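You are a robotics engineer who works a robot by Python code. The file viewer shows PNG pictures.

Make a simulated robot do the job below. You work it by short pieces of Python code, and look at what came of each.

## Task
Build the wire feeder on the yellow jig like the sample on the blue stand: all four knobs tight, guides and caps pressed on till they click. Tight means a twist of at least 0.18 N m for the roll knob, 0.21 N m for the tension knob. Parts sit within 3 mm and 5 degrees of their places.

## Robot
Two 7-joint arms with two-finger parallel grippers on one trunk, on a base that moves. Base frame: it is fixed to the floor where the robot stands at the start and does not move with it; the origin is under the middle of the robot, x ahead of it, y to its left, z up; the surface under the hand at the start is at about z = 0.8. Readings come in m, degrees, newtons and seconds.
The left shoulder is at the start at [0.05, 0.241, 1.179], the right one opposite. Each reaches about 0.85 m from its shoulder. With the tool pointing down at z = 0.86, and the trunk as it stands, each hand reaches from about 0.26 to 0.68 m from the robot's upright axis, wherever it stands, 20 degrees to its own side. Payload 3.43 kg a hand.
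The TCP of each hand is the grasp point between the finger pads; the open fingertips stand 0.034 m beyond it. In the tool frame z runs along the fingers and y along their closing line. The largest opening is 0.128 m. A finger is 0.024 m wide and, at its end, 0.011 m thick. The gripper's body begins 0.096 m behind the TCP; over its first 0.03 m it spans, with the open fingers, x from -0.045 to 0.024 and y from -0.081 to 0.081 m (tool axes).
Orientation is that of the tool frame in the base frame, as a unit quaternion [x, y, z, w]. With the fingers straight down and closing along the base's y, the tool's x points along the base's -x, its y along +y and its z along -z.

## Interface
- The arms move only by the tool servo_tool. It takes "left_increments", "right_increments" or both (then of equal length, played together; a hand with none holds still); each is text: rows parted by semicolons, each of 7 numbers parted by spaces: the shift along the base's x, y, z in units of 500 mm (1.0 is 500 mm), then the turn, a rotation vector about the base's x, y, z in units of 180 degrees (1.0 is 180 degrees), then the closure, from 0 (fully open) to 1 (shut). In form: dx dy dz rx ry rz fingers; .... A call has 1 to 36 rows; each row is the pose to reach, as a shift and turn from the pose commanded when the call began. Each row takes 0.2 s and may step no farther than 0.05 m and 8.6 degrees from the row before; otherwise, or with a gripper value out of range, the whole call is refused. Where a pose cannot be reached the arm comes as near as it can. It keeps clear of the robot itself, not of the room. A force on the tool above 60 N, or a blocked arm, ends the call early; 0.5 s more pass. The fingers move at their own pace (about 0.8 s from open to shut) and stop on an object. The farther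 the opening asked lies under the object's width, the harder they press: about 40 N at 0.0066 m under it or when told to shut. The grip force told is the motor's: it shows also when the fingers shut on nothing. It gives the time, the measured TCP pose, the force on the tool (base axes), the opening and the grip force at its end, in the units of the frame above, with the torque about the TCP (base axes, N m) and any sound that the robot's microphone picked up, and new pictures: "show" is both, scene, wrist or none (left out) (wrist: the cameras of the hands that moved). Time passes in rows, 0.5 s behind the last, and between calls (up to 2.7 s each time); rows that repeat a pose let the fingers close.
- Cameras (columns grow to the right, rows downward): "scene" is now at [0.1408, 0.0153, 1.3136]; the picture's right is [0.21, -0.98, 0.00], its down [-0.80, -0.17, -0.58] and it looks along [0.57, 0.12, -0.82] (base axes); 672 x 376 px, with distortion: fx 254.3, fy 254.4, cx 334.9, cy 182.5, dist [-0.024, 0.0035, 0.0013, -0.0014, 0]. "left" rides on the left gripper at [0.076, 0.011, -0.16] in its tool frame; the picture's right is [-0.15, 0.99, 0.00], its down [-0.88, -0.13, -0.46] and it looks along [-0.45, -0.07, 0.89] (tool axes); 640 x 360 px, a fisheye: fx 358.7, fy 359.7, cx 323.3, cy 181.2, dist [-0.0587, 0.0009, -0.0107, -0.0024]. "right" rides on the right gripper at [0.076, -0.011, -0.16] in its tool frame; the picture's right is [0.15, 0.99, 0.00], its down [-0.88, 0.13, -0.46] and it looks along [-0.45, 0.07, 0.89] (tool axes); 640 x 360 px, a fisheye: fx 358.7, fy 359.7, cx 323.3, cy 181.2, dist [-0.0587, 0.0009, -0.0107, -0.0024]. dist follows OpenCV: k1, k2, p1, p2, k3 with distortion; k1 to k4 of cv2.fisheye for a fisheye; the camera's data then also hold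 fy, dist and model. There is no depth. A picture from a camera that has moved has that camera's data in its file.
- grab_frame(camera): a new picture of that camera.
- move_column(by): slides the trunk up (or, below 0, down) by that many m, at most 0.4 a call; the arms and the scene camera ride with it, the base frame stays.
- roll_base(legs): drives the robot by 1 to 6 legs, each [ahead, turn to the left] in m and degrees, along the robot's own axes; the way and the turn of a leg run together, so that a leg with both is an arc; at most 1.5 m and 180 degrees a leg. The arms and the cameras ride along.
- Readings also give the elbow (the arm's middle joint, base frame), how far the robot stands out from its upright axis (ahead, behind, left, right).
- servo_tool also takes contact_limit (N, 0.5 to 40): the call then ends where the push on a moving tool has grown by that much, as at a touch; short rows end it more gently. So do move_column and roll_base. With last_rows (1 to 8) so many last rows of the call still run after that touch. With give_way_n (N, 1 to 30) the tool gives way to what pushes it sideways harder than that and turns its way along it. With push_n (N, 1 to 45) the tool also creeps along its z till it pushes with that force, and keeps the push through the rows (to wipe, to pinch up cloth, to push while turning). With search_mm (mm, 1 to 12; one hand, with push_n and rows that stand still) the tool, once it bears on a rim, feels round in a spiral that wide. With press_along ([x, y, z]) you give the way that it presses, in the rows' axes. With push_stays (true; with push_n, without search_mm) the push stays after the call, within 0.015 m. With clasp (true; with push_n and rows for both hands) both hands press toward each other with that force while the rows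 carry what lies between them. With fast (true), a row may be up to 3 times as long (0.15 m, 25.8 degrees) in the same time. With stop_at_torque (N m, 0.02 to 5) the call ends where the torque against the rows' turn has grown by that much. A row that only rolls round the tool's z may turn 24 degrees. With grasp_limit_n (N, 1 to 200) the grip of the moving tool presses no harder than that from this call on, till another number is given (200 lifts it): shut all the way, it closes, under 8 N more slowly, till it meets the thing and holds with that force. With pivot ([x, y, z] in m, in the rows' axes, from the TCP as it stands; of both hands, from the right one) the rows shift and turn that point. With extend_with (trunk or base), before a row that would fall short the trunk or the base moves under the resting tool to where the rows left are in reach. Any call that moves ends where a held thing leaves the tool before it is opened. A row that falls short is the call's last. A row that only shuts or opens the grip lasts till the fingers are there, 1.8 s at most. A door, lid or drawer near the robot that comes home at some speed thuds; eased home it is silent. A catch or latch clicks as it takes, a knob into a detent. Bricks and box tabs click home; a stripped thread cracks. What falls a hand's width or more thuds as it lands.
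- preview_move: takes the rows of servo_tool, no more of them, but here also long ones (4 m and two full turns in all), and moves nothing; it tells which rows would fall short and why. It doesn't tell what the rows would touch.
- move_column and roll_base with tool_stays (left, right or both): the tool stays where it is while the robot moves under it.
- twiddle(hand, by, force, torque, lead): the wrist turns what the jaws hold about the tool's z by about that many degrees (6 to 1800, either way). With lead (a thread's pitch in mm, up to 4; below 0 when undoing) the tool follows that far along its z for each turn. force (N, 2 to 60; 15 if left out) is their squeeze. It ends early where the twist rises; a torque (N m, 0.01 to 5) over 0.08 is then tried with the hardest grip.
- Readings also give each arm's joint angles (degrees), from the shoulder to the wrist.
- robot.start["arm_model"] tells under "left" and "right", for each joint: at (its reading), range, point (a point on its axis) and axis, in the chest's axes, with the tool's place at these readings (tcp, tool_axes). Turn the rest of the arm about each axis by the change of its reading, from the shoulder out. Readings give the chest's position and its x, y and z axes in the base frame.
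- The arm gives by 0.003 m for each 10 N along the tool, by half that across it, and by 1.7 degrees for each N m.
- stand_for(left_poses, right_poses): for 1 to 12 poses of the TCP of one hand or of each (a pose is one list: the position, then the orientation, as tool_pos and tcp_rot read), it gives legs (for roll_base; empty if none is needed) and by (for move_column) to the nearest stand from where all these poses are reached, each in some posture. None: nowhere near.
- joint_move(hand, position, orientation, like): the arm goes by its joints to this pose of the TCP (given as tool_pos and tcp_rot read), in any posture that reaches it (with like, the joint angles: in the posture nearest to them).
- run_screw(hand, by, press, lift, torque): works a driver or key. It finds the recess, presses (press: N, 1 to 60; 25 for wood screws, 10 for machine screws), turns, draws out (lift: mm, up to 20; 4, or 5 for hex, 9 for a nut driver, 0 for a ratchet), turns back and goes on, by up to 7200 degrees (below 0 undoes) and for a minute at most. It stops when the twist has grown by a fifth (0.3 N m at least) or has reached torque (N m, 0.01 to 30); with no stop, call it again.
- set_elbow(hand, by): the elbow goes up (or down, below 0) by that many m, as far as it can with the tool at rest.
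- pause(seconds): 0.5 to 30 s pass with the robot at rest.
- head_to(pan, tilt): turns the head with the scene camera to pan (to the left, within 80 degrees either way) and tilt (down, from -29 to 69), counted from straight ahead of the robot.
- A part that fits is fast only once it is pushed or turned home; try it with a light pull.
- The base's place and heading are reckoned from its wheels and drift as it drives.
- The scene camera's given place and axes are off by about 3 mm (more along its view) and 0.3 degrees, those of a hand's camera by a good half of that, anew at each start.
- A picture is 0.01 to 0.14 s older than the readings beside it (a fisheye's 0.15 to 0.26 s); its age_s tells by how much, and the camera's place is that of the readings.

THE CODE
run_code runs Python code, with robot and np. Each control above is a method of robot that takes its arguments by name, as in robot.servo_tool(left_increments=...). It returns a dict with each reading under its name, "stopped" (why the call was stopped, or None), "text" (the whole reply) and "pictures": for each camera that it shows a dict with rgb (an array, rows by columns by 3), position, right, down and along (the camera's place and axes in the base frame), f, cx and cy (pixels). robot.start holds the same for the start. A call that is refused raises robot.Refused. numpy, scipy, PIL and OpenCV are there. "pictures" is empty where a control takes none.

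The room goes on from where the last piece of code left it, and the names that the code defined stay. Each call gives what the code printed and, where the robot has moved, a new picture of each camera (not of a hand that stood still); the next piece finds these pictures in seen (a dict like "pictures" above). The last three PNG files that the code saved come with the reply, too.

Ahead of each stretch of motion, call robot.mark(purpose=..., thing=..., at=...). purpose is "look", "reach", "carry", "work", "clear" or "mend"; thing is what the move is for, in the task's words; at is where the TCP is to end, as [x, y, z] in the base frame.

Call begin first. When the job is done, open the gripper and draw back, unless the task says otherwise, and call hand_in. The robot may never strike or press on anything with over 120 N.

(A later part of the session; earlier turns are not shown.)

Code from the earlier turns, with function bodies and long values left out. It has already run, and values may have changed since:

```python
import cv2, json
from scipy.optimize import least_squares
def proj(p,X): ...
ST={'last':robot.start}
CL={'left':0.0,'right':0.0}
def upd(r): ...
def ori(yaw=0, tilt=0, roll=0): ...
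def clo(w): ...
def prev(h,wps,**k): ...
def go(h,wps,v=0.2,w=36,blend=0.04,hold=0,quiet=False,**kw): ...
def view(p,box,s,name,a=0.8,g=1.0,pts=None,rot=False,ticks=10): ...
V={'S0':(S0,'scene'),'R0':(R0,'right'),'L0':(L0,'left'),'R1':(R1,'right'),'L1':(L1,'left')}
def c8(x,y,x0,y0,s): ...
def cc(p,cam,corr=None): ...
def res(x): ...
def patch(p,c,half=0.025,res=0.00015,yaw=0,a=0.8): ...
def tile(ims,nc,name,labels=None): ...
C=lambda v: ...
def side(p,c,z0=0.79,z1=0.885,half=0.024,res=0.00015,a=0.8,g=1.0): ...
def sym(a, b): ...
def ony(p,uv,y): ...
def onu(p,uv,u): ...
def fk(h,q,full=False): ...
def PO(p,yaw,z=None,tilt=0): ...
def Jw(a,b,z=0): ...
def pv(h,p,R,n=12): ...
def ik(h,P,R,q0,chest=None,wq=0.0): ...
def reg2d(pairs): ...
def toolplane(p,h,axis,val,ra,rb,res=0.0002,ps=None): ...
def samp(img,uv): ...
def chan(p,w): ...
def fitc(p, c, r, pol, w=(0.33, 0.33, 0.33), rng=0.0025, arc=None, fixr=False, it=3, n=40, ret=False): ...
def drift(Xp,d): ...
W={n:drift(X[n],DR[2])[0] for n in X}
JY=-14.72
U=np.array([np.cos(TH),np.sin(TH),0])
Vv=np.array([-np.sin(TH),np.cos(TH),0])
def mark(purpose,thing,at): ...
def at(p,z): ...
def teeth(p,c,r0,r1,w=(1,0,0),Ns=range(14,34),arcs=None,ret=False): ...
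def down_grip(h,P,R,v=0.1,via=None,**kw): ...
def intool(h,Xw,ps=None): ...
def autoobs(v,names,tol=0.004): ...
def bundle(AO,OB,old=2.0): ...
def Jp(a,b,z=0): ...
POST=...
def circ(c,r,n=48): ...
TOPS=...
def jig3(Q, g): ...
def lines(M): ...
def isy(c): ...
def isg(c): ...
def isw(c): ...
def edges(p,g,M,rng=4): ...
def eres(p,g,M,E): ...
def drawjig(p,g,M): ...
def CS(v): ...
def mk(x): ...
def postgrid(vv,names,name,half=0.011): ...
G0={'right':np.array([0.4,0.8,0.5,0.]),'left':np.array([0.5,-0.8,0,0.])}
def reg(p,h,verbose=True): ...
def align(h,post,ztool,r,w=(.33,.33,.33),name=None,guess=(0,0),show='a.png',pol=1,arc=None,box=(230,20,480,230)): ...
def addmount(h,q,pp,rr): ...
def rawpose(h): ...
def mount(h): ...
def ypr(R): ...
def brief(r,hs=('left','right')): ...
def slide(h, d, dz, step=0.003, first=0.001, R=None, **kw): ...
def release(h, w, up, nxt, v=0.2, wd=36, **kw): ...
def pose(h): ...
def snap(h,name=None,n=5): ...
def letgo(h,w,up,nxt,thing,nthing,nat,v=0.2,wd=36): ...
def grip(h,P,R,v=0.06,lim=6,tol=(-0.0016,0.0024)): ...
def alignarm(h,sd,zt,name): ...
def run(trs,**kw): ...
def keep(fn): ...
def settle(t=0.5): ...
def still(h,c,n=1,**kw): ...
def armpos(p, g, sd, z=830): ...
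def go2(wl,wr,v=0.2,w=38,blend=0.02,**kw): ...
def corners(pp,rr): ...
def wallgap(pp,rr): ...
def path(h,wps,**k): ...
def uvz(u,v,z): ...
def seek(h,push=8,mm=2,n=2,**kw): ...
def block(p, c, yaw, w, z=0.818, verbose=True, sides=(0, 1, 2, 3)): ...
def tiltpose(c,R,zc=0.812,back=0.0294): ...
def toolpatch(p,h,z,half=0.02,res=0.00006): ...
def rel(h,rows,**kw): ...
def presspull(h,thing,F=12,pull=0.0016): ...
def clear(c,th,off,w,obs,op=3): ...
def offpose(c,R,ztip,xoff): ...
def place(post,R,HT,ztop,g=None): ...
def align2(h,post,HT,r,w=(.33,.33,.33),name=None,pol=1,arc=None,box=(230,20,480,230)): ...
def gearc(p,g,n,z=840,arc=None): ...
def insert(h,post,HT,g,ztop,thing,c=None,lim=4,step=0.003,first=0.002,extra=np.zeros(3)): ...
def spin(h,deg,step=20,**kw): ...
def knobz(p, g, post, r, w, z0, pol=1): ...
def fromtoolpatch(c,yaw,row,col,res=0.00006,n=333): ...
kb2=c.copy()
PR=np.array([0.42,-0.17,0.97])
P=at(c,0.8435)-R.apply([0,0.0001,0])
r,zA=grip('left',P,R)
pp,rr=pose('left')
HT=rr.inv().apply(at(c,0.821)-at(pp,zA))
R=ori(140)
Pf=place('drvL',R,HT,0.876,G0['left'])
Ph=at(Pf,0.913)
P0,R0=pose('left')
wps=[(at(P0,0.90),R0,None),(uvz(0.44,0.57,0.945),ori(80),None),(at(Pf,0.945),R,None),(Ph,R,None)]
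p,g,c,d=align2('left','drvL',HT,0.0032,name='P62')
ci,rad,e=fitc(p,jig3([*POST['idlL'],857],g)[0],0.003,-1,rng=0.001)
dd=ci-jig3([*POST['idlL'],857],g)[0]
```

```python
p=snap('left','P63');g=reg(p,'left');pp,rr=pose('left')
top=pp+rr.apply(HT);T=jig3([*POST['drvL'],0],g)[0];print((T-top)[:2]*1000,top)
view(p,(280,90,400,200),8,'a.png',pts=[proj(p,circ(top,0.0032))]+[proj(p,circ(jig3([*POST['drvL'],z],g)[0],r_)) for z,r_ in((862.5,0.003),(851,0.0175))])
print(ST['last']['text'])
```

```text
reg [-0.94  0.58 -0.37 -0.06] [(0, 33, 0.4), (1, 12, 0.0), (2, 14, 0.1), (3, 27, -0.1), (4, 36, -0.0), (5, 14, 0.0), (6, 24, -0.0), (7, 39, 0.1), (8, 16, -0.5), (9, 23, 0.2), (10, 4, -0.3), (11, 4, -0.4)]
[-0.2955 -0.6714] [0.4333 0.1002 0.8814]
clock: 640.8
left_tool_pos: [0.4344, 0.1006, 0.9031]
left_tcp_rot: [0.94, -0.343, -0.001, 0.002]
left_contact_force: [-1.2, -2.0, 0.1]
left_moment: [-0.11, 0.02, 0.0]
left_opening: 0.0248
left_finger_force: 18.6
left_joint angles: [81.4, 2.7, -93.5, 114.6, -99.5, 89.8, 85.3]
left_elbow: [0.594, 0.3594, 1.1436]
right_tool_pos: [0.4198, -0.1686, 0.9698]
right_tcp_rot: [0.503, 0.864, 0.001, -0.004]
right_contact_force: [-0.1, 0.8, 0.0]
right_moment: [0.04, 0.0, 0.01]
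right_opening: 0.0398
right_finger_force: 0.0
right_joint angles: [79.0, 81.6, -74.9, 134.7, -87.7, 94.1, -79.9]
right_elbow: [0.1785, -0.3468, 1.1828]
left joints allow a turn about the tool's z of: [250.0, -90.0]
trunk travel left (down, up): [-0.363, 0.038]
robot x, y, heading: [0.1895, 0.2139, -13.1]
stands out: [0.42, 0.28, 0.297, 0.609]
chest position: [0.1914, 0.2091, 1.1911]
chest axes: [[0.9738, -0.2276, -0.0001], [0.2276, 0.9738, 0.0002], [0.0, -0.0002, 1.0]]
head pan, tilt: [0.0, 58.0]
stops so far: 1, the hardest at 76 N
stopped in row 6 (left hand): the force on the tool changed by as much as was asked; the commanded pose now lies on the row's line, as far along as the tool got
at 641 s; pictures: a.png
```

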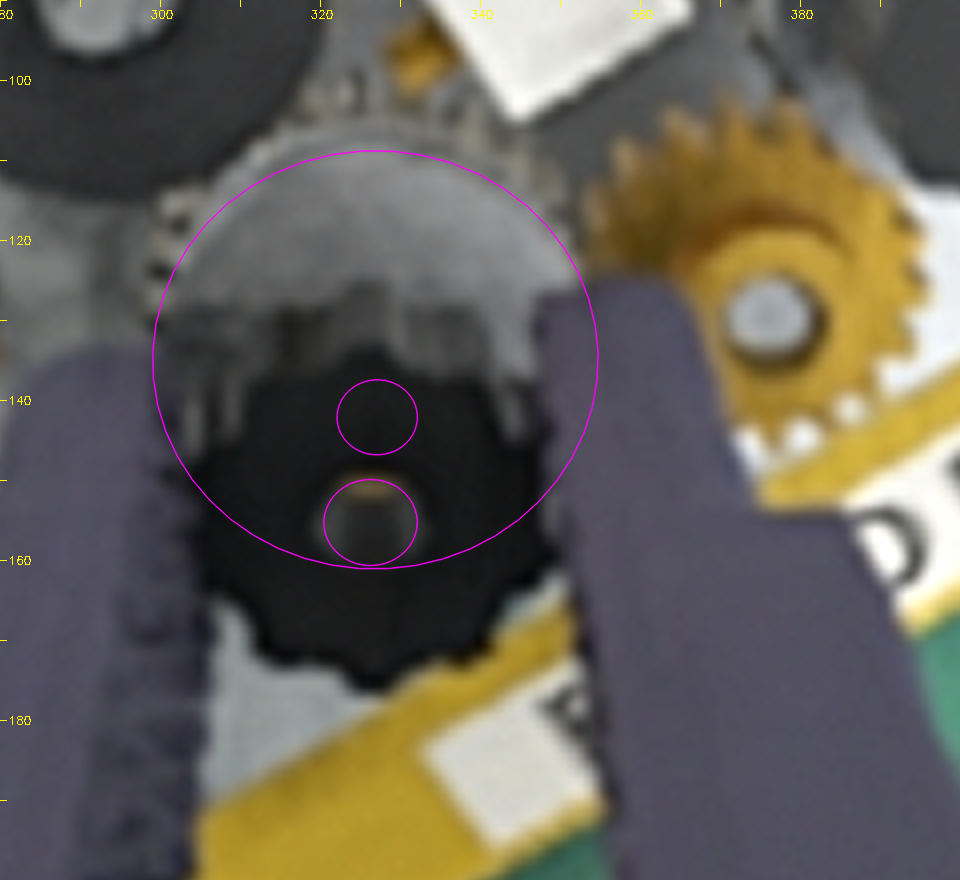

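```python
z=insert('left','drvL',HT,g,0.873,'second black roll knob',lim=6,step=0.0015,first=0.0005)
```

```text
t=642.9 stopped=stopped in row 8 (left hand): the force on the tool changed by as much as was asked; the commanded pose now li
 left [0.4327 0.1006 0.8986] ypr [139.97  -0.13   0.46] (read [0.4335, 0.1002, 0.8987]) F [-3.0, -3.8, 0.0] M [-0.01, 0.0, 0.03] open 0.0248 grip 18.5 j [81, 3, -94, 114, -100, 89, 85] chest 1.191 | stops so far: 1, the hardest at 76 N
top at 0.8765, aim 0.8730
at 643 s; pictures: scene, left
```

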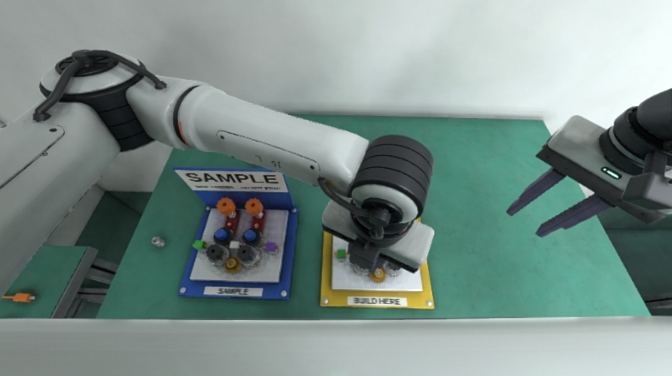

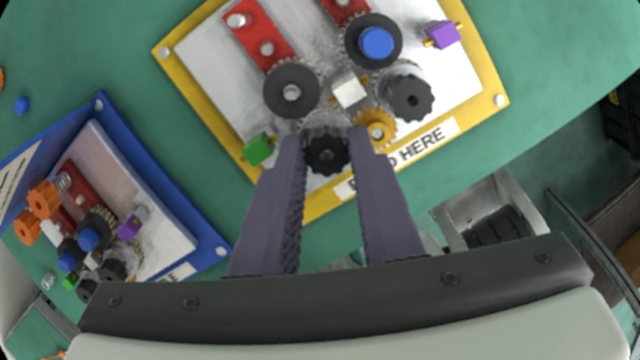

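```python
def spin2(h,deg,d=(0,0),step=20,**kw):
    n=int(np.ceil(abs(deg)/step))
    rows='; '.join('%.6f %.6f 0 0 0 %.6f %.4f'%(d[0]/0.5,d[1]/0.5,-deg*k/n/180,CL[h]) for k in range(1,n+1))
    r=upd(robot.servo_tool(**{h+'_increments':rows},**kw));brief(r,(h,));return r
mark('work','second black roll knob',at(pose('left')[0],0.894))
r=spin2('left',180,(-0.0004,-0.0005),push_n=4,stop_at_torque=0.22)
print((pose('left')[0]+pose('left')[1].apply(HT)))
```

```text
t=645.1 stopped=
 left [0.4336 0.1001 0.8978] ypr [-39.87   0.07  -0.25] (read [0.4336, 0.0997, 0.8979]) F [-2.1, -2.0, 2.1] M [0.05, 0.01, 0.04] open 0.0248 grip 18.7 j [89, 2, -100, 114, -95, 81, -94] chest 1.191 | stops so far: 1, the hardest at 76 N
[0.4335 0.1006 0.8757]
at 645 s; pictures: scene, left
```

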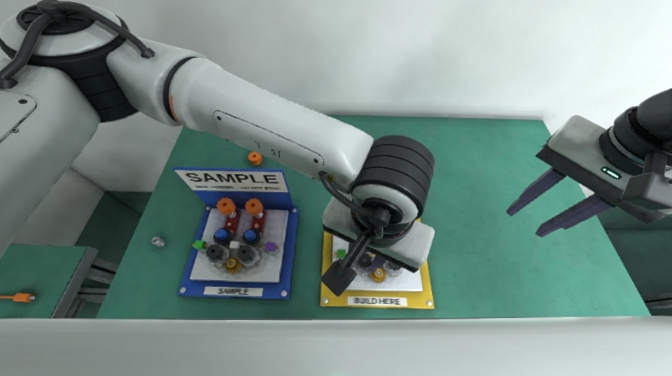

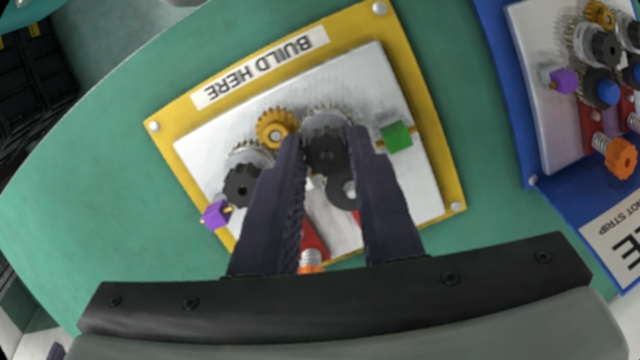

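```python
r=upd(robot.twiddle(hand='left',by=1800,force=15,torque=0.26,lead=1.0));brief(r,('left',))
CL['left']=clo(r['left_opening'])
p=snap('left','P64');g=reg(p,'left');print(knobz(p,g,'drvL',0.0032,(.33,.33,.33),0.873))
```

```text
t=704.9 stopped=
 left [0.4326 0.0999 0.8966] ypr [-90.02   0.19  -0.34] (read [0.4331, 0.0995, 0.8965]) F [0.09, 0.03, 0.02] M [0.02, 0.01, 0.02] open 0.0394 grip 0.0 j [89, 1, -101, 114, -95, 80, -144] chest 1.191 | stops so far: 1, the hardest at 76 N | fingers rolled: 950.0 | strokes: 6
reg [-0.87  0.4   1.39 -0.  ] [(0, 21, 1.0), (1, 27, -0.0), (2, 21, -0.4), (3, 42, -0.4), (4, 43, 0.0), (5, 41, 0.1), (6, 12, -0.1), (7, 54, 0.2), (8, 26, -0.1), (9, 21, 0.3), (11, 4, 0.4)]
drvL top z 0.8727 (jig frame 0.8713) side 0.1 mm r 3.06
0.872705050583582
at 705 s; pictures: scene, left
```

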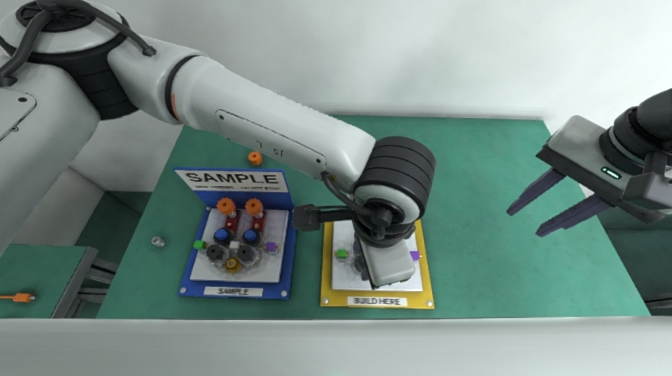

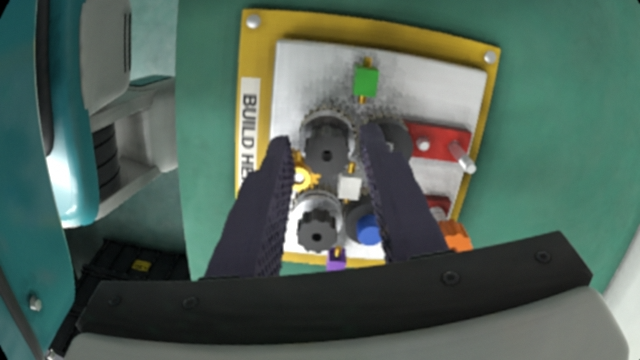

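```python
r=upd(robot.twiddle(hand='left',by=1800,force=15,torque=0.26,lead=0.5));brief(r,('left',))
CL['left']=clo(r['left_opening'])
p=snap('left','P65');g=reg(p,'left');print(knobz(p,g,'drvL',0.0032,(.33,.33,.33),0.872));print(knobz(p,g,'drvR',0.0032,(.33,.33,.33),0.872))
```

```text
t=740.3 stopped=the twist at the wrist rose to the torque asked for
 left [0.4336 0.1006 0.8954] ypr [-53.82   0.17   0.08] (read [0.4333, 0.101, 0.8956]) F [-0.01, -0.08, 0.09] M [-0.01, -0.03, 0.01] open 0.0395 grip 0.1 j [88, 1, -100, 114, -96, 81, -108] chest 1.191 | stops so far: 1, the hardest at 76 N | fingers rolled: 320.0 | strokes: 4 | stopped: the twist at the wrist rose to the torque asked for
reg [ 0.49  1.64  1.07 -0.04] [(0, 48, 0.3), (1, 14, 0.1), (2, 16, -0.1), (3, 42, -0.2), (4, 54, -0.2), (5, 23, 0.1), (6, 19, 0.1), (7, 47, 0.2), (8, 31, 0.1), (9, 31, 0.2), (10, 4, -0.3), (11, 4, 0.3)]
drvL top z 0.8738 (jig frame 0.8727) side 0.2 mm r 2.14
0.8737705518818508
drvR top z 0.8728 (jig frame 0.8717) side 0.8 mm r 3.21
0.872806261960632
at 740 s; pictures: scene, left
```

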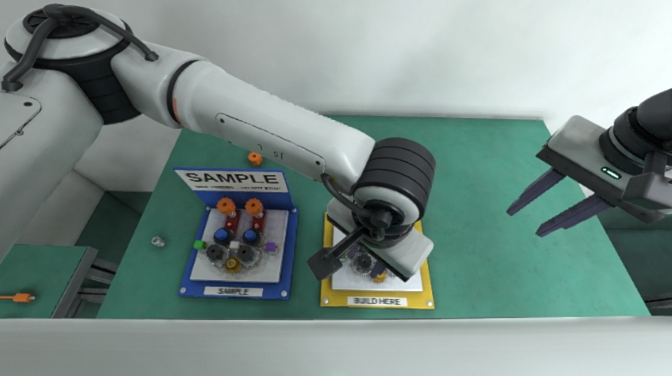

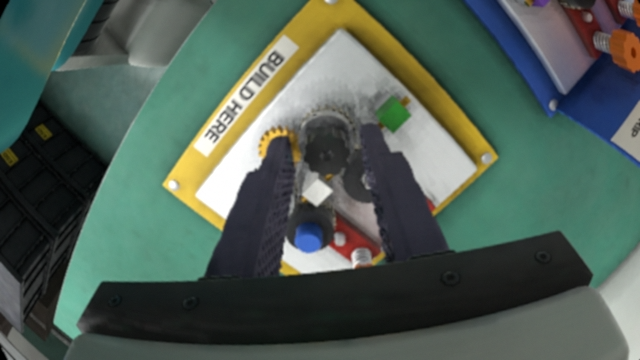

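```python
print([k for k in V][-14:])
def getp(n): return cc(*V[n])
for n,nm,box in(('P61','a.png',(20,0,330,80)),('P63','b.png',(0,50,200,300)),('S54','c.png',(165,155,305,220))):
    q=getp(n)
    pts=[proj(q,[uvz(0.52,v,0.96) for v in np.linspace(0.35,0.545,12)]),proj(q,circ(at(W['cap2'],0.813),0.009))]
    view(q,box,4 if n!='S54' else 8,nm,pts=pts)
```

```text
['Q17', 'P54', 'P55', 'S54', 'P56', 'P57', 'P58', 'P59', 'P60', 'P61', 'P62', 'P63', 'P64', 'P65']
at 740 s; pictures: a.png, b.png, c.png
```

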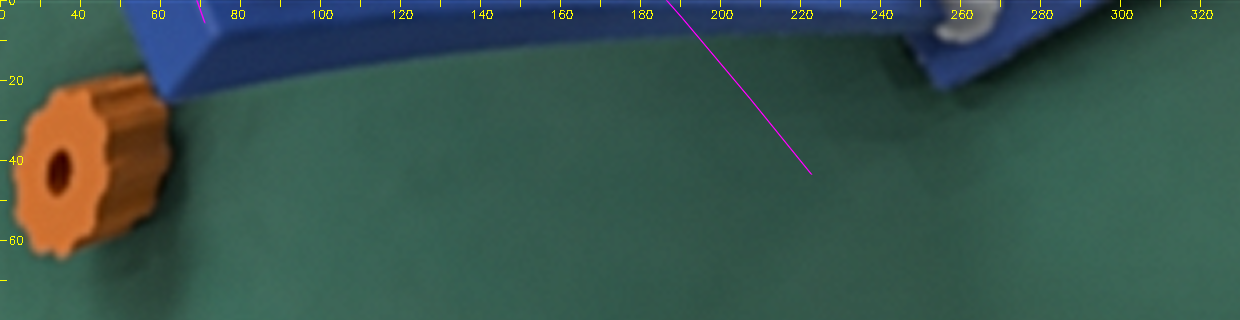

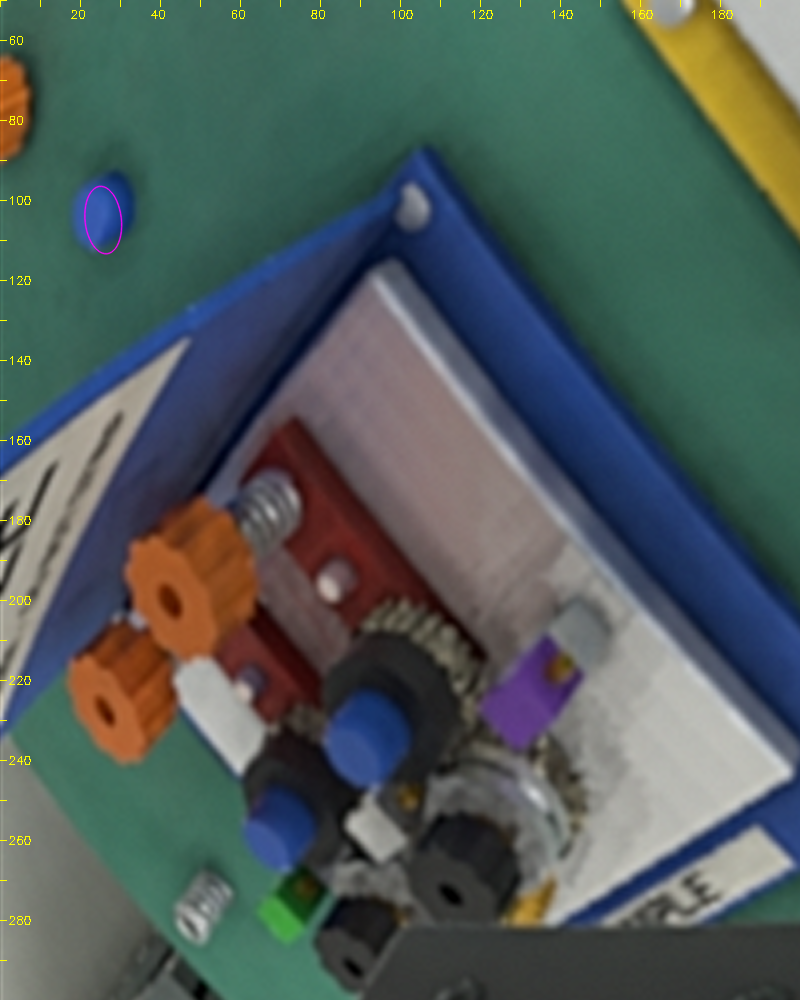

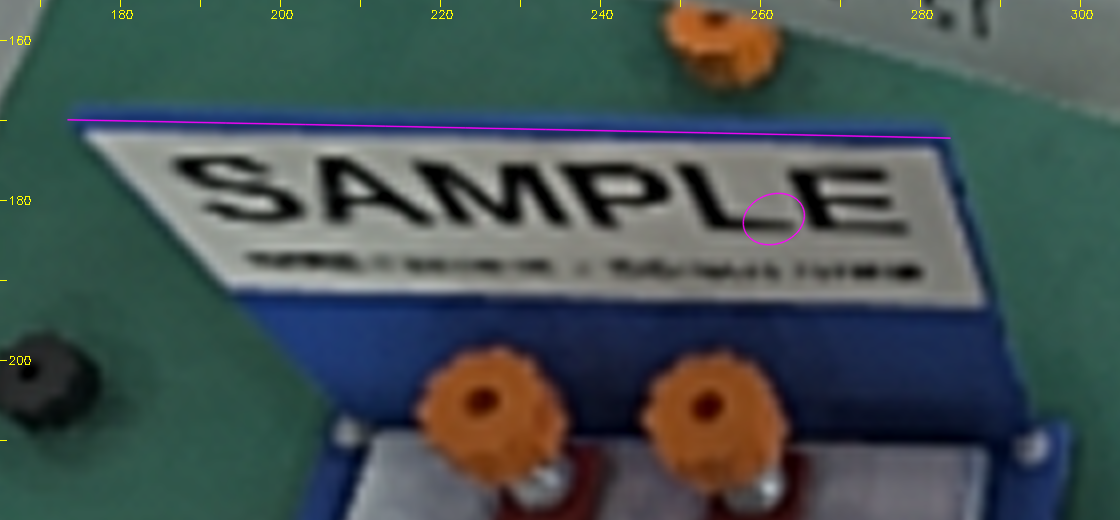

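```python
def tri(obs,x0):
    s=least_squares(lambda x:np.concatenate([proj(getp(n),x)[0]-np.array(uv) for n,uv in obs]),x0,x_scale=0.001)
    x=s.x;print('u %.4f v %.4f z %.4f'%(x@U,x@Vv,x[2]),x.round(4),s.fun.round(1));return x
tri([('P61',(61.5,25.5)),('S54',(174.3,168.3))],uvz(0.53,0.54,0.95))
tri([('P61',(74,8.5)),('S54',(174.5,170.7))],uvz(0.52,0.54,0.95))
q=getp('P61');print(q['position']@U,q['position']@Vv,q['position'][2])
tri([('P61',(35,43)),('S54',(254.2,157.2))],at(W['oknob2'],0.825))
q=getp('P63')
c,rad,e=fitc(q,at(W['cap2'],0.813),0.009,-1,(0,-.5,1),rng=0.004);print(c,c@U,c@Vv,rad,e)
view(getp('P56'),(140,0,330,40),6,'a.png')
```

```text
u 0.5242 v 0.5455 z 0.9588 [0.6456 0.3944 0.9588] [-0.   0.   0.   0.1]
u 0.5213 v 0.5447 z 0.9577 [0.6426 0.3943 0.9577] [ 0.1 -0.   0.  -0.6]
0.49169433887885355 0.567875028354065 1.0016591304069518
u 0.6553 v 0.4645 z 0.8238 [0.7518 0.2828 0.8238] [ 0.  -0.  -0.  -0.1]
[0.6846 0.2738 0.813 ] 0.592580253677976 0.4387348386620625 0.0096812348396183 0.7880649406997037
at 740 s; pictures: a.png
```

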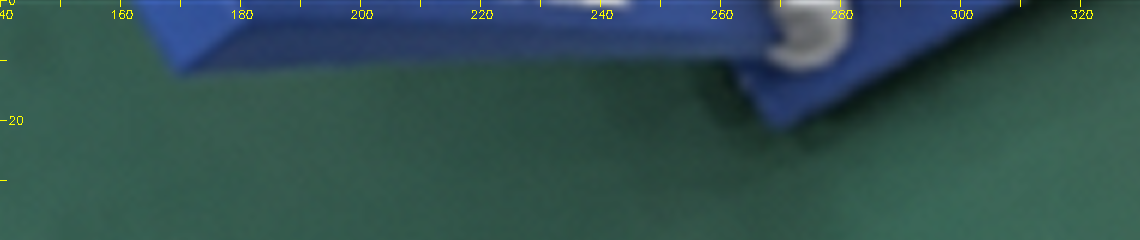

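```python
kc=at(W['cap2'],0.813)
P0,R0=pose('left');R=ori(JY)
wps=[(at(P0,0.935),R0,0.039),(uvz(0.595,0.29,0.935),R,0.034),(at(kc,0.925),R,0.032),(at(kc,0.874),R,0.032)]
prev('left',wps)
mark('reach','second blue cap',at(kc,0.874))
r=go('left',wps,v=0.2,blend=0.035)
settle()
p=snap('left','P66')
c,rad,e=fitc(p,kc,0.009,-1,(0,-.5,1),rng=0.004,arc=(JY-100,JY+100));print(c,c@U,c@Vv,rad,e)
im=patch(p,c,0.02,0.00006,JY);cv2.circle(im,(333,333),150,(255,0,255),1)
tile([im],1,'a.png')
```

```text
every row is in reach
t=743.6 stopped=
 left [0.6805 0.2725 0.8747] ypr [-14.71   0.11  -0.04] (read [0.6808, 0.2723, 0.875]) F [0.4, -0.8, -0.7] M [0.0, -0.02, 0.0] open 0.0324 grip 0.1 j [86, 39, -100, 99, -95, 79, -121] chest 1.193 | stops so far: 1, the hardest at 76 N
[0.6777 0.2736 0.813 ] 0.5859446107592982 0.43682839497487136 0.015490517781388373 0.9313819627479774
at 744 s; pictures: scene, left, a.png
```

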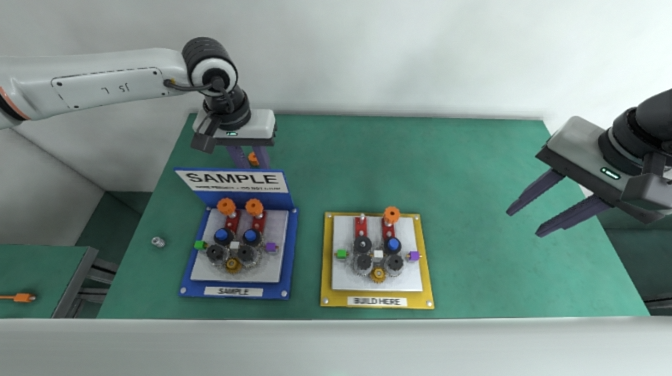

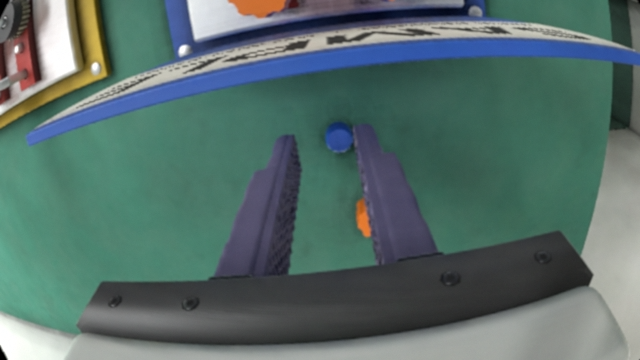

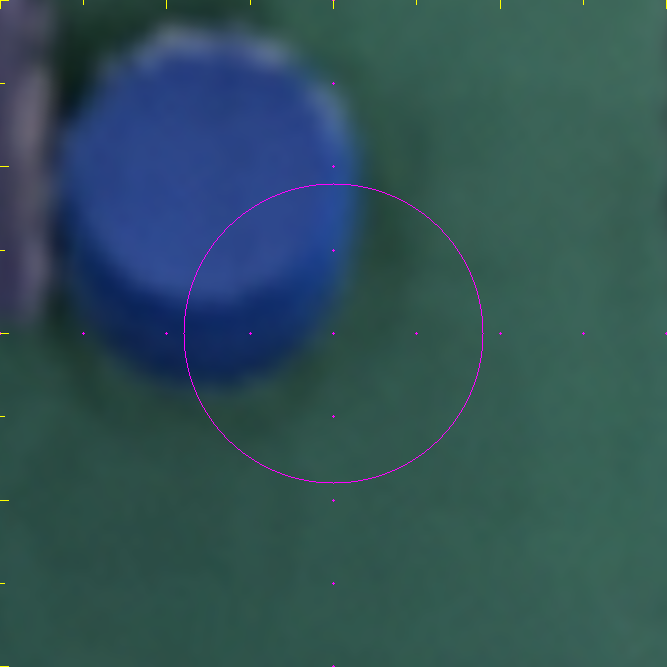

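```python
c0=fromtoolpatch(c,JY,172,208)
c1,rad,e=fitc(p,c0,0.009,-1,(0,-.5,1),rng=0.002,arc=(JY-100,JY+100));print(c1,c1@U,c1@Vv,rad,e)
im=patch(p,c1,0.02,0.00006,JY);cv2.circle(im,(333,333),150,(255,0,255),1)
tile([im],1,'a.png')
```

```text
[0.6887 0.2784 0.813 ] 0.5953593922815288 0.4442411617863874 0.008770252123512456 0.06807081233316167
at 744 s; pictures: a.png
```

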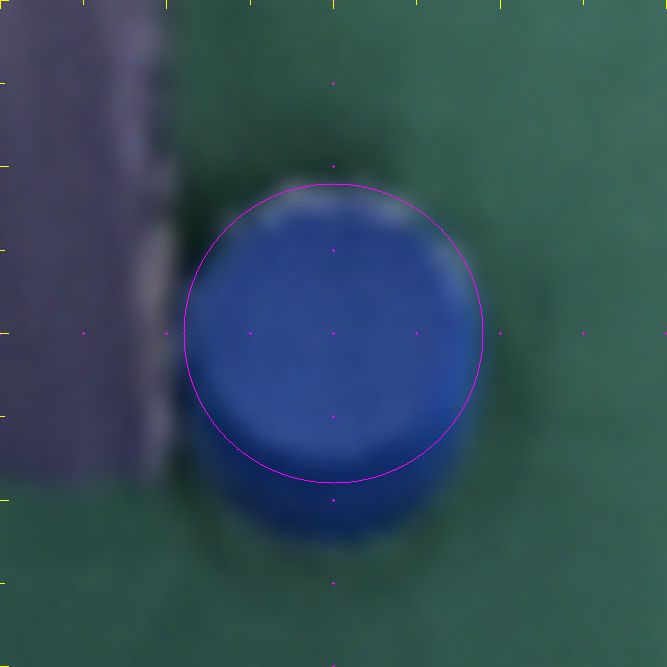

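```python
P=at(c1,0.8375)-R.apply([0,0.0001,0])
mark('reach','second blue cap',P)
r,zA=grip('left',P,R)
p=snap('left','P67');pp,rr=pose('left')
c,rad,e=fitc(p,at(pp,0.813),0.009,-1,(0,-.5,1),rng=0.002,arc=(JY-60,JY+60),fixr=True)
HT=rr.inv().apply(at(c,0.813)-at(pp,zA));print(HT*1000,rad,e)
im=toolpatch(p,'left',HT[2]);cv2.circle(im,(333,333),150,(255,0,255),1)
tile([im],1,'a.png')
```

```text
t=748.2 stopped=
 left [0.6889 0.2782 0.8373] ypr [-14.7    0.09  -0.05] (read [0.6887, 0.2789, 0.8366]) F [-0.06, -0.13, 0.11] M [-0.01, -0.04, 0.0] open 0.0175 grip 7.9 j [82, 38, -101, 96, -98, 75, -122] chest 1.193 | stops so far: 1, the hardest at 76 N
[ 0.5714  0.3814 24.3715] 0.009000018839330345 0.07267199235890212
at 748 s; pictures: scene, left, a.png
```

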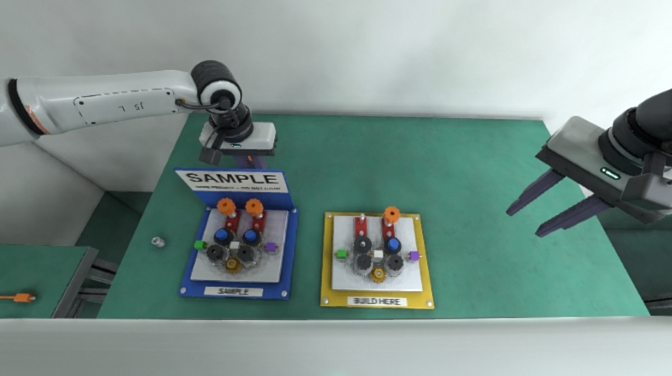

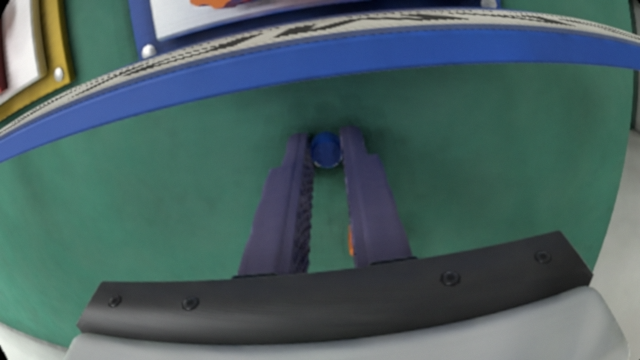

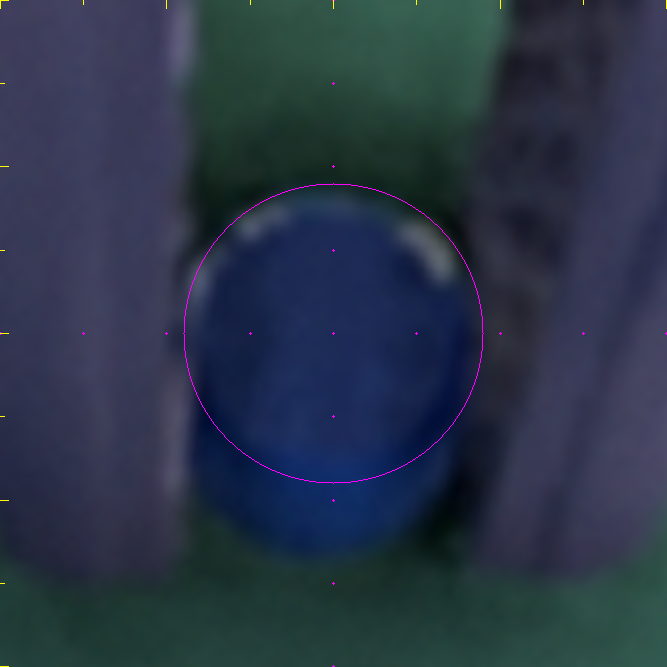

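```python
HT=np.array([0.0003,0.0002,HT[2]]);POST['idlL']=(8.55,28.5)
R=ori(JY+20);Pf=place('idlL',R,HT,0.865,G0['left']);Ph=at(Pf,0.904)
P0,R0=pose('left')
wps=[(at(P0,0.93),R0,None),(uvz(0.595,0.29,0.94),ori(JY+10),None),(at(Pf,0.94),R,None),(Ph,R,None)]
prev('left',wps)
mark('carry','second blue cap',Pf)
r=go('left',wps,v=0.2,blend=0.03,grasp_limit_n=20)
settle()
p=snap('left','P68');g=reg(p,'left');pp,rr=pose('left');top=pp+rr.apply(HT)
print((jig3([*POST['idlL'],0],g)[0]-top)[:2]*1000,top)
view(p,(230,20,480,230),4,'a.png',pts=[proj(p,circ(top,0.009))]+[proj(p,circ(jig3([*POST[n],z*1000],g)[0],r_)) for n,(z,r_) in TOPS.items()]+[proj(p,circ(jig3([*POST['idlL'],853],g)[0],0.015))])
```

```text
every row is in reach
t=751.6 stopped=
 left [0.4691 0.0911 0.9035] ypr [5.17 0.   0.  ] (read [0.4698, 0.0913, 0.9035]) F [-0.5, 0.0, 0.9] M [-0.04, 0.0, -0.03] open 0.0175 grip 18.6 j [89, 3, -99, 108, -94, 82, -56] chest 1.194 | stops so far: 1, the hardest at 76 N
reg [0.27 1.7  0.71 0.1 ] [(0, 27, 0.1), (1, 17, 0.0), (2, 36, 0.0), (3, 29, -0.2), (5, 20, 0.1), (6, 45, -0.1), (7, 50, 0.1), (9, 5, 0.5)]
[0.5976 0.7717] [0.4688 0.0912 0.8791]
at 752 s; pictures: scene, left, a.png
```

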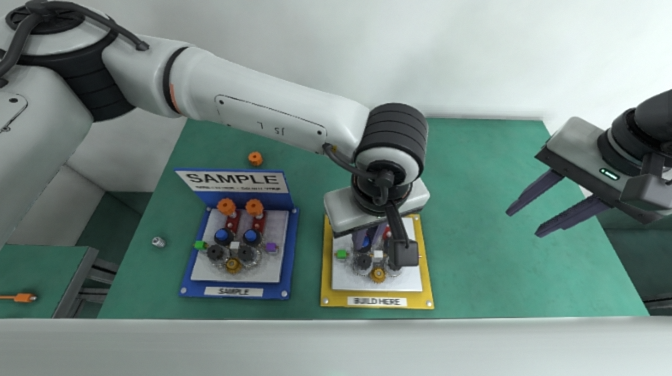

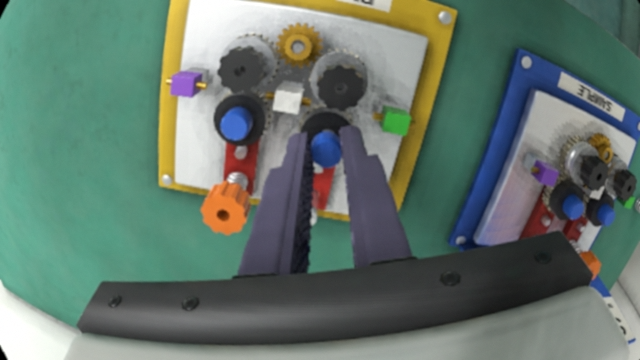

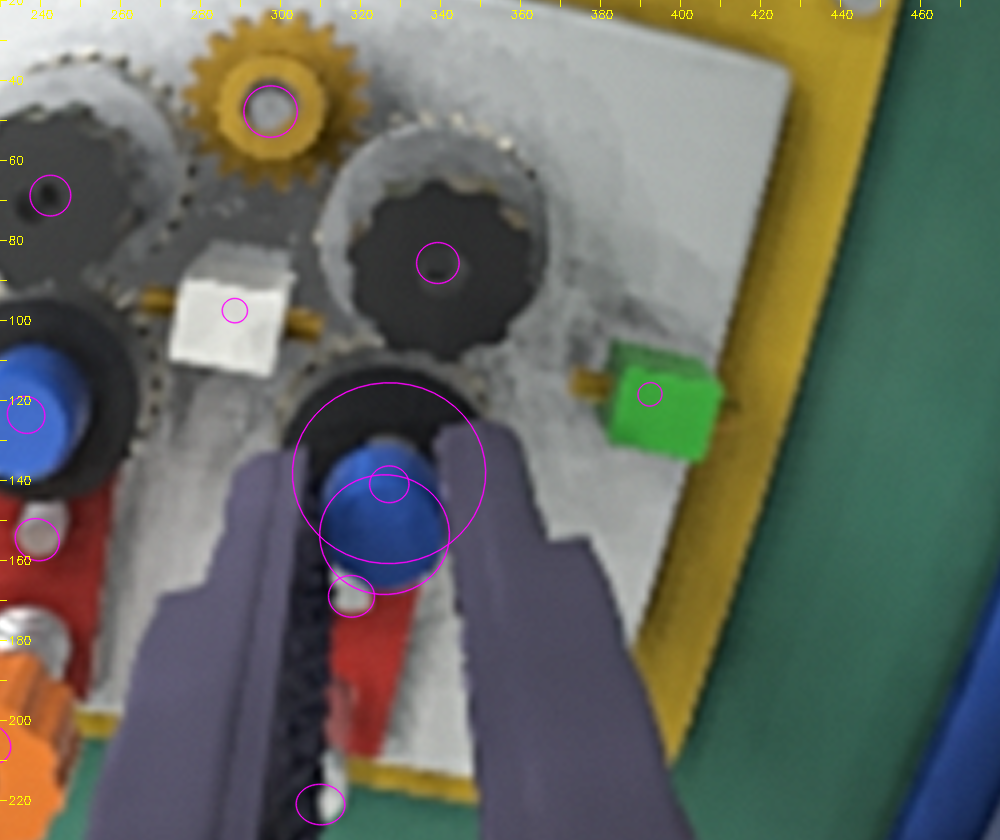

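```python
mark('work','second blue cap',place('idlL',R,HT,0.865,g))
z=insert('left','idlL',HT,g,0.865,'second blue cap',lim=5,step=0.002,first=0.001)
```

```text
t=754.7 stopped=stopped in row 10 (left hand): the force on the tool changed by as much as was asked; the commanded pose now l
 left [0.4682 0.0913 0.8906] ypr [ 4.97 -0.01  0.03] (read [0.4689, 0.0911, 0.8909]) F [0.1, -0.5, 0.0] M [0.06, 0.0, 0.0] open 0.0175 grip 19.1 j [88, 3, -100, 108, -96, 81, -56] chest 1.194 | heard: snap | stops so far: 1, the hardest at 76 N
top at 0.8663, aim 0.8650
at 755 s; pictures: scene, left
```

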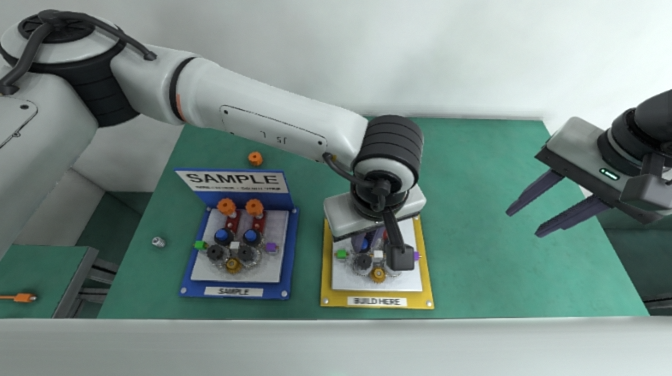

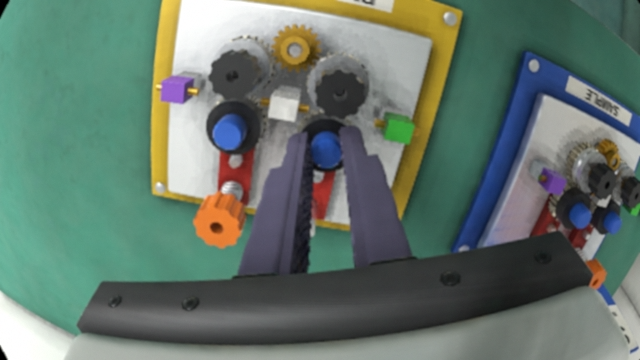

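```python
r1,r2=presspull('left','second blue cap',F=10)
print(pose('left')[0]+pose('left')[1].apply(HT))
view(getp('P56'),(415,30,475,85),10,'a.png',pts=[proj(getp('P56'),circ(at(W['spring2'],0.824),0.008))])
view(getp('P61'),(432,40,492,95),10,'b.png',pts=[proj(getp('P61'),circ(at(W['spring2'],0.824),0.008))])
```

```text
t=756.3 stopped=stopped in row 6 (left hand): the force on the tool changed by as much as was asked; the commanded pose now li
 left [0.4685 0.0911 0.8906] ypr [ 5.05 -0.02 -0.01] (read [0.4692, 0.0909, 0.8908]) F [0.6, 0.6, 0.1] M [0.01, 0.01, -0.01] open 0.0175 grip 18.8 j [88, 3, -100, 108, -96, 81, -56] chest 1.194 | stops so far: 1, the hardest at 76 N
t=757.7 stopped=
 left [0.4692 0.093  0.8919] ypr [ 4.95 -0.02 -0.02] (read [0.4684, 0.0939, 0.8914]) F [0.0, 0.8, -0.7] M [-0.01, 0.01, 0.0] open 0.0175 grip 18.6 j [88, 3, -100, 108, -96, 81, -56] chest 1.194 | stops so far: 1, the hardest at 76 N
[0.4688 0.0932 0.8675]
at 758 s; pictures: scene, a.png, b.png
```

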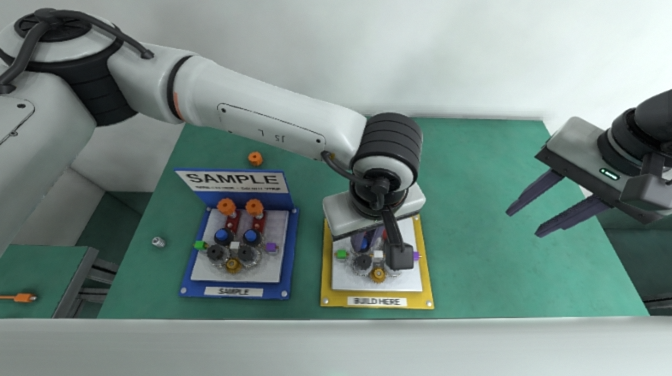

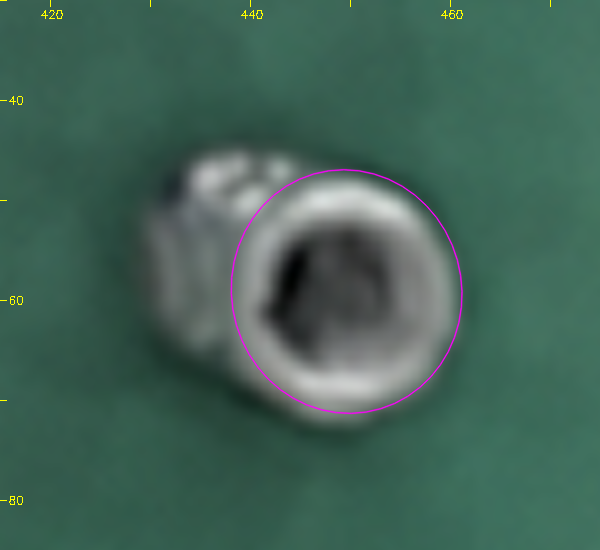

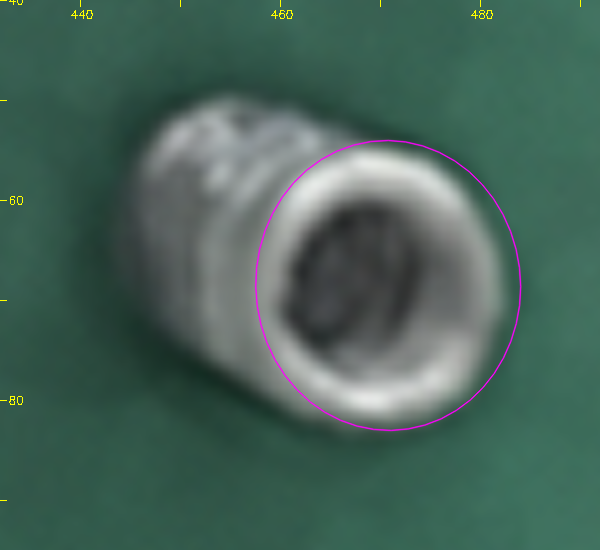

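```python
p=snap('left','P69');g=reg(p,'left');pp,rr=pose('left');top=pp+rr.apply(HT)
print((jig3([*POST['idlL'],0],g)[0]-top)[:2]*1000,top)
view(p,(230,60,430,230),5,'a.png',pts=[proj(p,circ(top,0.009))]+[proj(p,circ(jig3([*POST[n],z*1000],g)[0],r_)) for n,(z,r_) in TOPS.items()]+[proj(p,circ(jig3([*POST['idlL'],851],g)[0],0.0165))])
print(r1['text']);print(r2['text'])
```

```text
reg [ 0.02  1.97  0.94 -0.04] [(0, 27, 0.1), (1, 16, 0.0), (2, 35, 0.0), (3, 26, -0.2), (5, 22, 0.0), (6, 45, -0.1), (7, 50, 0.1), (9, 4, 0.6)]
[ 0.4017 -1.0102] [0.4688 0.0932 0.8675]
clock: 756.3
left_tool_pos: [0.4692, 0.0909, 0.8908]
left_tcp_rot: [-0.044, 0.999, 0.0, 0.0]
left_contact_force: [0.6, 0.6, 0.1]
left_moment: [0.01, 0.01, -0.01]
left_opening: 0.0175
left_finger_force: 18.8
left_joint angles: [87.5, 2.9, -100.5, 108.2, -95.8, 80.7, -55.8]
left_elbow: [0.5962, 0.3599, 1.1772]
right_tool_pos: [0.4197, -0.1684, 0.97]
right_tcp_rot: [0.503, 0.864, 0.001, -0.004]
right_contact_force: [-1.2, 0.2, 0.6]
right_moment: [0.01, 0.02, 0.0]
right_opening: 0.0398
right_finger_force: 0.0
right_joint angles: [79.4, 81.6, -75.8, 134.7, -88.0, 93.7, -79.9]
right_elbow: [0.177, -0.3473, 1.1846]
left joints allow a turn about the tool's z of: [110.0, -240.0]
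trunk travel left (down, up): [-0.365, 0.036]
robot x, y, heading: [0.1895, 0.2139, -13.1]
stands out: [0.417, 0.28, 0.298, 0.608]
chest position: [0.1908, 0.2109, 1.1938]
chest axes: [[0.9738, -0.2276, 0.0001], [0.2276, 0.9738, -0.0001], [-0.0001, 0.0001, 1.0]]
head pan, tilt: [0.0, 58.0]
stops so far: 1, the hardest at 76 N
stopped in row 6 (left hand): the force on the tool changed by as much as was asked; the commanded pose now lies on the row's line, as far along as the tool got
clock: 757.7
left_tool_pos: [0.4684, 0.0939, 0.8914]
left_tcp_rot: [-0.043, 0.999, 0.0, 0.0]
left_contact_force: [0.0, 0.8, -0.7]
left_moment: [-0.01, 0.01, 0.0]
left_opening: 0.0175
left_finger_force: 18.6
left_joint angles: [87.7, 3.2, -100.3, 108.5, -95.5, 80.9, -55.9]
left_elbow: [0.5972, 0.364, 1.1768]
right_tool_pos: [0.4199, -0.1685, 0.9699]
right_tcp_rot: [0.503, 0.864, 0.001, -0.004]
right_contact_force: [0.7, -0.2, -0.4]
right_moment: [0.01, 0.02, 0.01]
right_opening: 0.0398
right_finger_force: 0.1
right_joint angles: [79.4, 81.6, -75.8, 134.7, -88.0, 93.7, -79.9]
right_elbow: [0.177, -0.3473, 1.1846]
left joints allow a turn about the tool's z of: [110.0, -230.0]
trunk travel left (down, up): [-0.365, 0.036]
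robot x, y, heading: [0.1895, 0.2139, -13.1]
stands out: [0.417, 0.28, 0.299, 0.608]
chest position: [0.1909, 0.2108, 1.194]
chest axes: [[0.9738, -0.2276, -0.0001], [0.2276, 0.9738, 0.0], [0.0001, -0.0001, 1.0]]
head pan, tilt: [0.0, 58.0]
stops so far: 1, the hardest at 76 N
at 758 s; pictures: a.png
```

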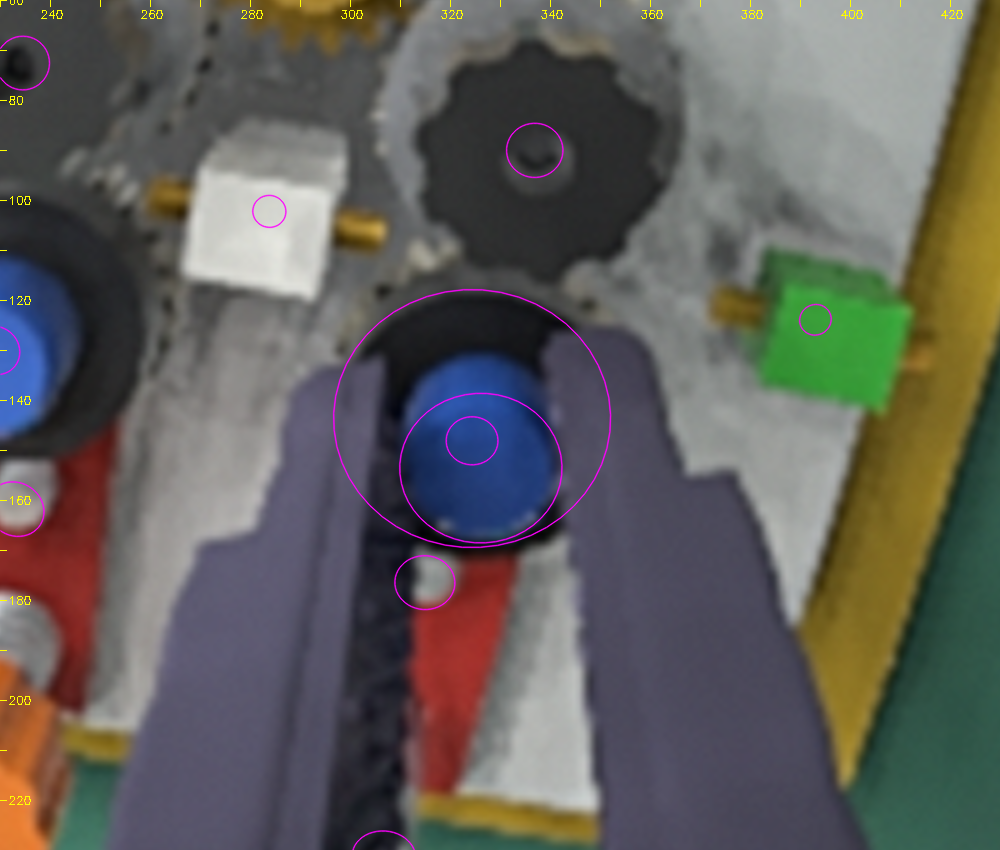

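```python
mark('work','second blue cap',place('idlL',R,HT,0.865,g))
r=rel('left',[(0.0003,-0.0009,-0.001*k) for k in range(1,9)],contact_limit=10)
p=snap('left','P70');g=reg(p,'left');pp,rr=pose('left');top=pp+rr.apply(HT)
print((jig3([*POST['idlL'],0],g)[0]-top)[:2]*1000,top)
```

```text
t=760.0 stopped=stopped in row 8 (left hand): the force on the tool changed by as much as was asked; the commanded pose now li
 left [0.4696 0.0923 0.8898] ypr [4.97 0.13 0.  ] (read [0.4694, 0.0929, 0.8898]) F [-2.3, 0.6, 0.2] M [0.05, 0.09, 0.04] open 0.0175 grip 18.5 j [87, 3, -100, 108, -96, 81, -56] chest 1.194 | stops so far: 1, the hardest at 76 N
reg [ 0.61  1.98  0.8  -0.03] [(0, 27, 0.1), (1, 17, 0.0), (2, 35, 0.1), (3, 27, -0.3), (5, 21, 0.1), (6, 45, -0.1), (7, 50, 0.1), (9, 5, 0.6)]
[ 0.5454 -0.245 ] [0.4693 0.0924 0.8655]
at 760 s; pictures: scene
```

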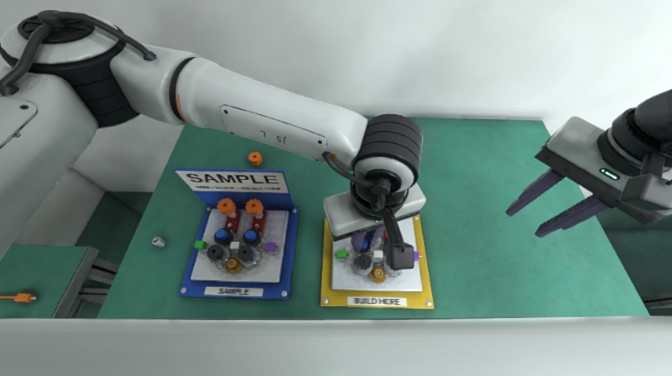

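```python
P0,R0=pose('left')
mark('clear','second blue cap',at(P0,0.94))
still('left',clo(0.026))
ks=at(W['spring2'],0.824);R=ori(50)
P0,R0=pose('left')
wps=[(at(P0,0.945),R0,0.026),(uvz(0.435,0.57,0.945),R,0.034),(at(ks,0.925),R,0.034),(at(ks,0.878),R,0.034)]
prev('left',wps)
mark('reach','second spring',at(ks,0.878))
r=go('left',wps,v=0.2,blend=0.03)
settle()
p=snap('left','P71')
c,rad,e=fitc(p,at(ks,0.8235),0.0052,1,rng=0.002);print(c,rad,e,(c-ks)*1000)
c2,rad2,e2=fitc(p,c,0.008,-1,(1,0,0),rng=0.0015,arc=(50-100,50+100));print(c2,rad2,e2)
im=patch(p,c,0.02,0.00006,50);cv2.circle(im,(333,333),int(rad/0.00006),(255,0,255),1);cv2.circle(im,(333,333),133,(255,0,255),1)
tile([im],1,'a.png')
```

```text
t=760.7 stopped=
 left [0.4697 0.092  0.8898] ypr [4.97 0.13 0.  ] (read [0.4693, 0.0905, 0.8898]) F [-1.31, 0.57, 0.27] M [0.02, 0.02, -0.01] open 0.0263 grip 0.0 j [88, 3, -101, 108, -96, 81, -55] chest 1.194 | stops so far: 1, the hardest at 76 N
every row is in reach
t=764.4 stopped=
 left [0.5798 0.4952 0.8781] ypr [50.09 -0.2  -0.04] (read [0.5801, 0.4944, 0.8786]) F [-0.2, -0.3, 0.0] M [-0.02, 0.02, 0.03] open 0.0343 grip 0.0 j [84, 87, -101, 128, -102, 77, -73] chest 1.195 | stops so far: 1, the hardest at 76 N
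[0.58   0.4949 0.8235] 0.004253830844861765 0.18176589567860676 [-0.2724 -0.7403 -0.5   ]
[0.5808 0.4955 0.8235] 0.007829902847914764 0.1090414695009287
at 765 s; pictures: scene, left, a.png
```

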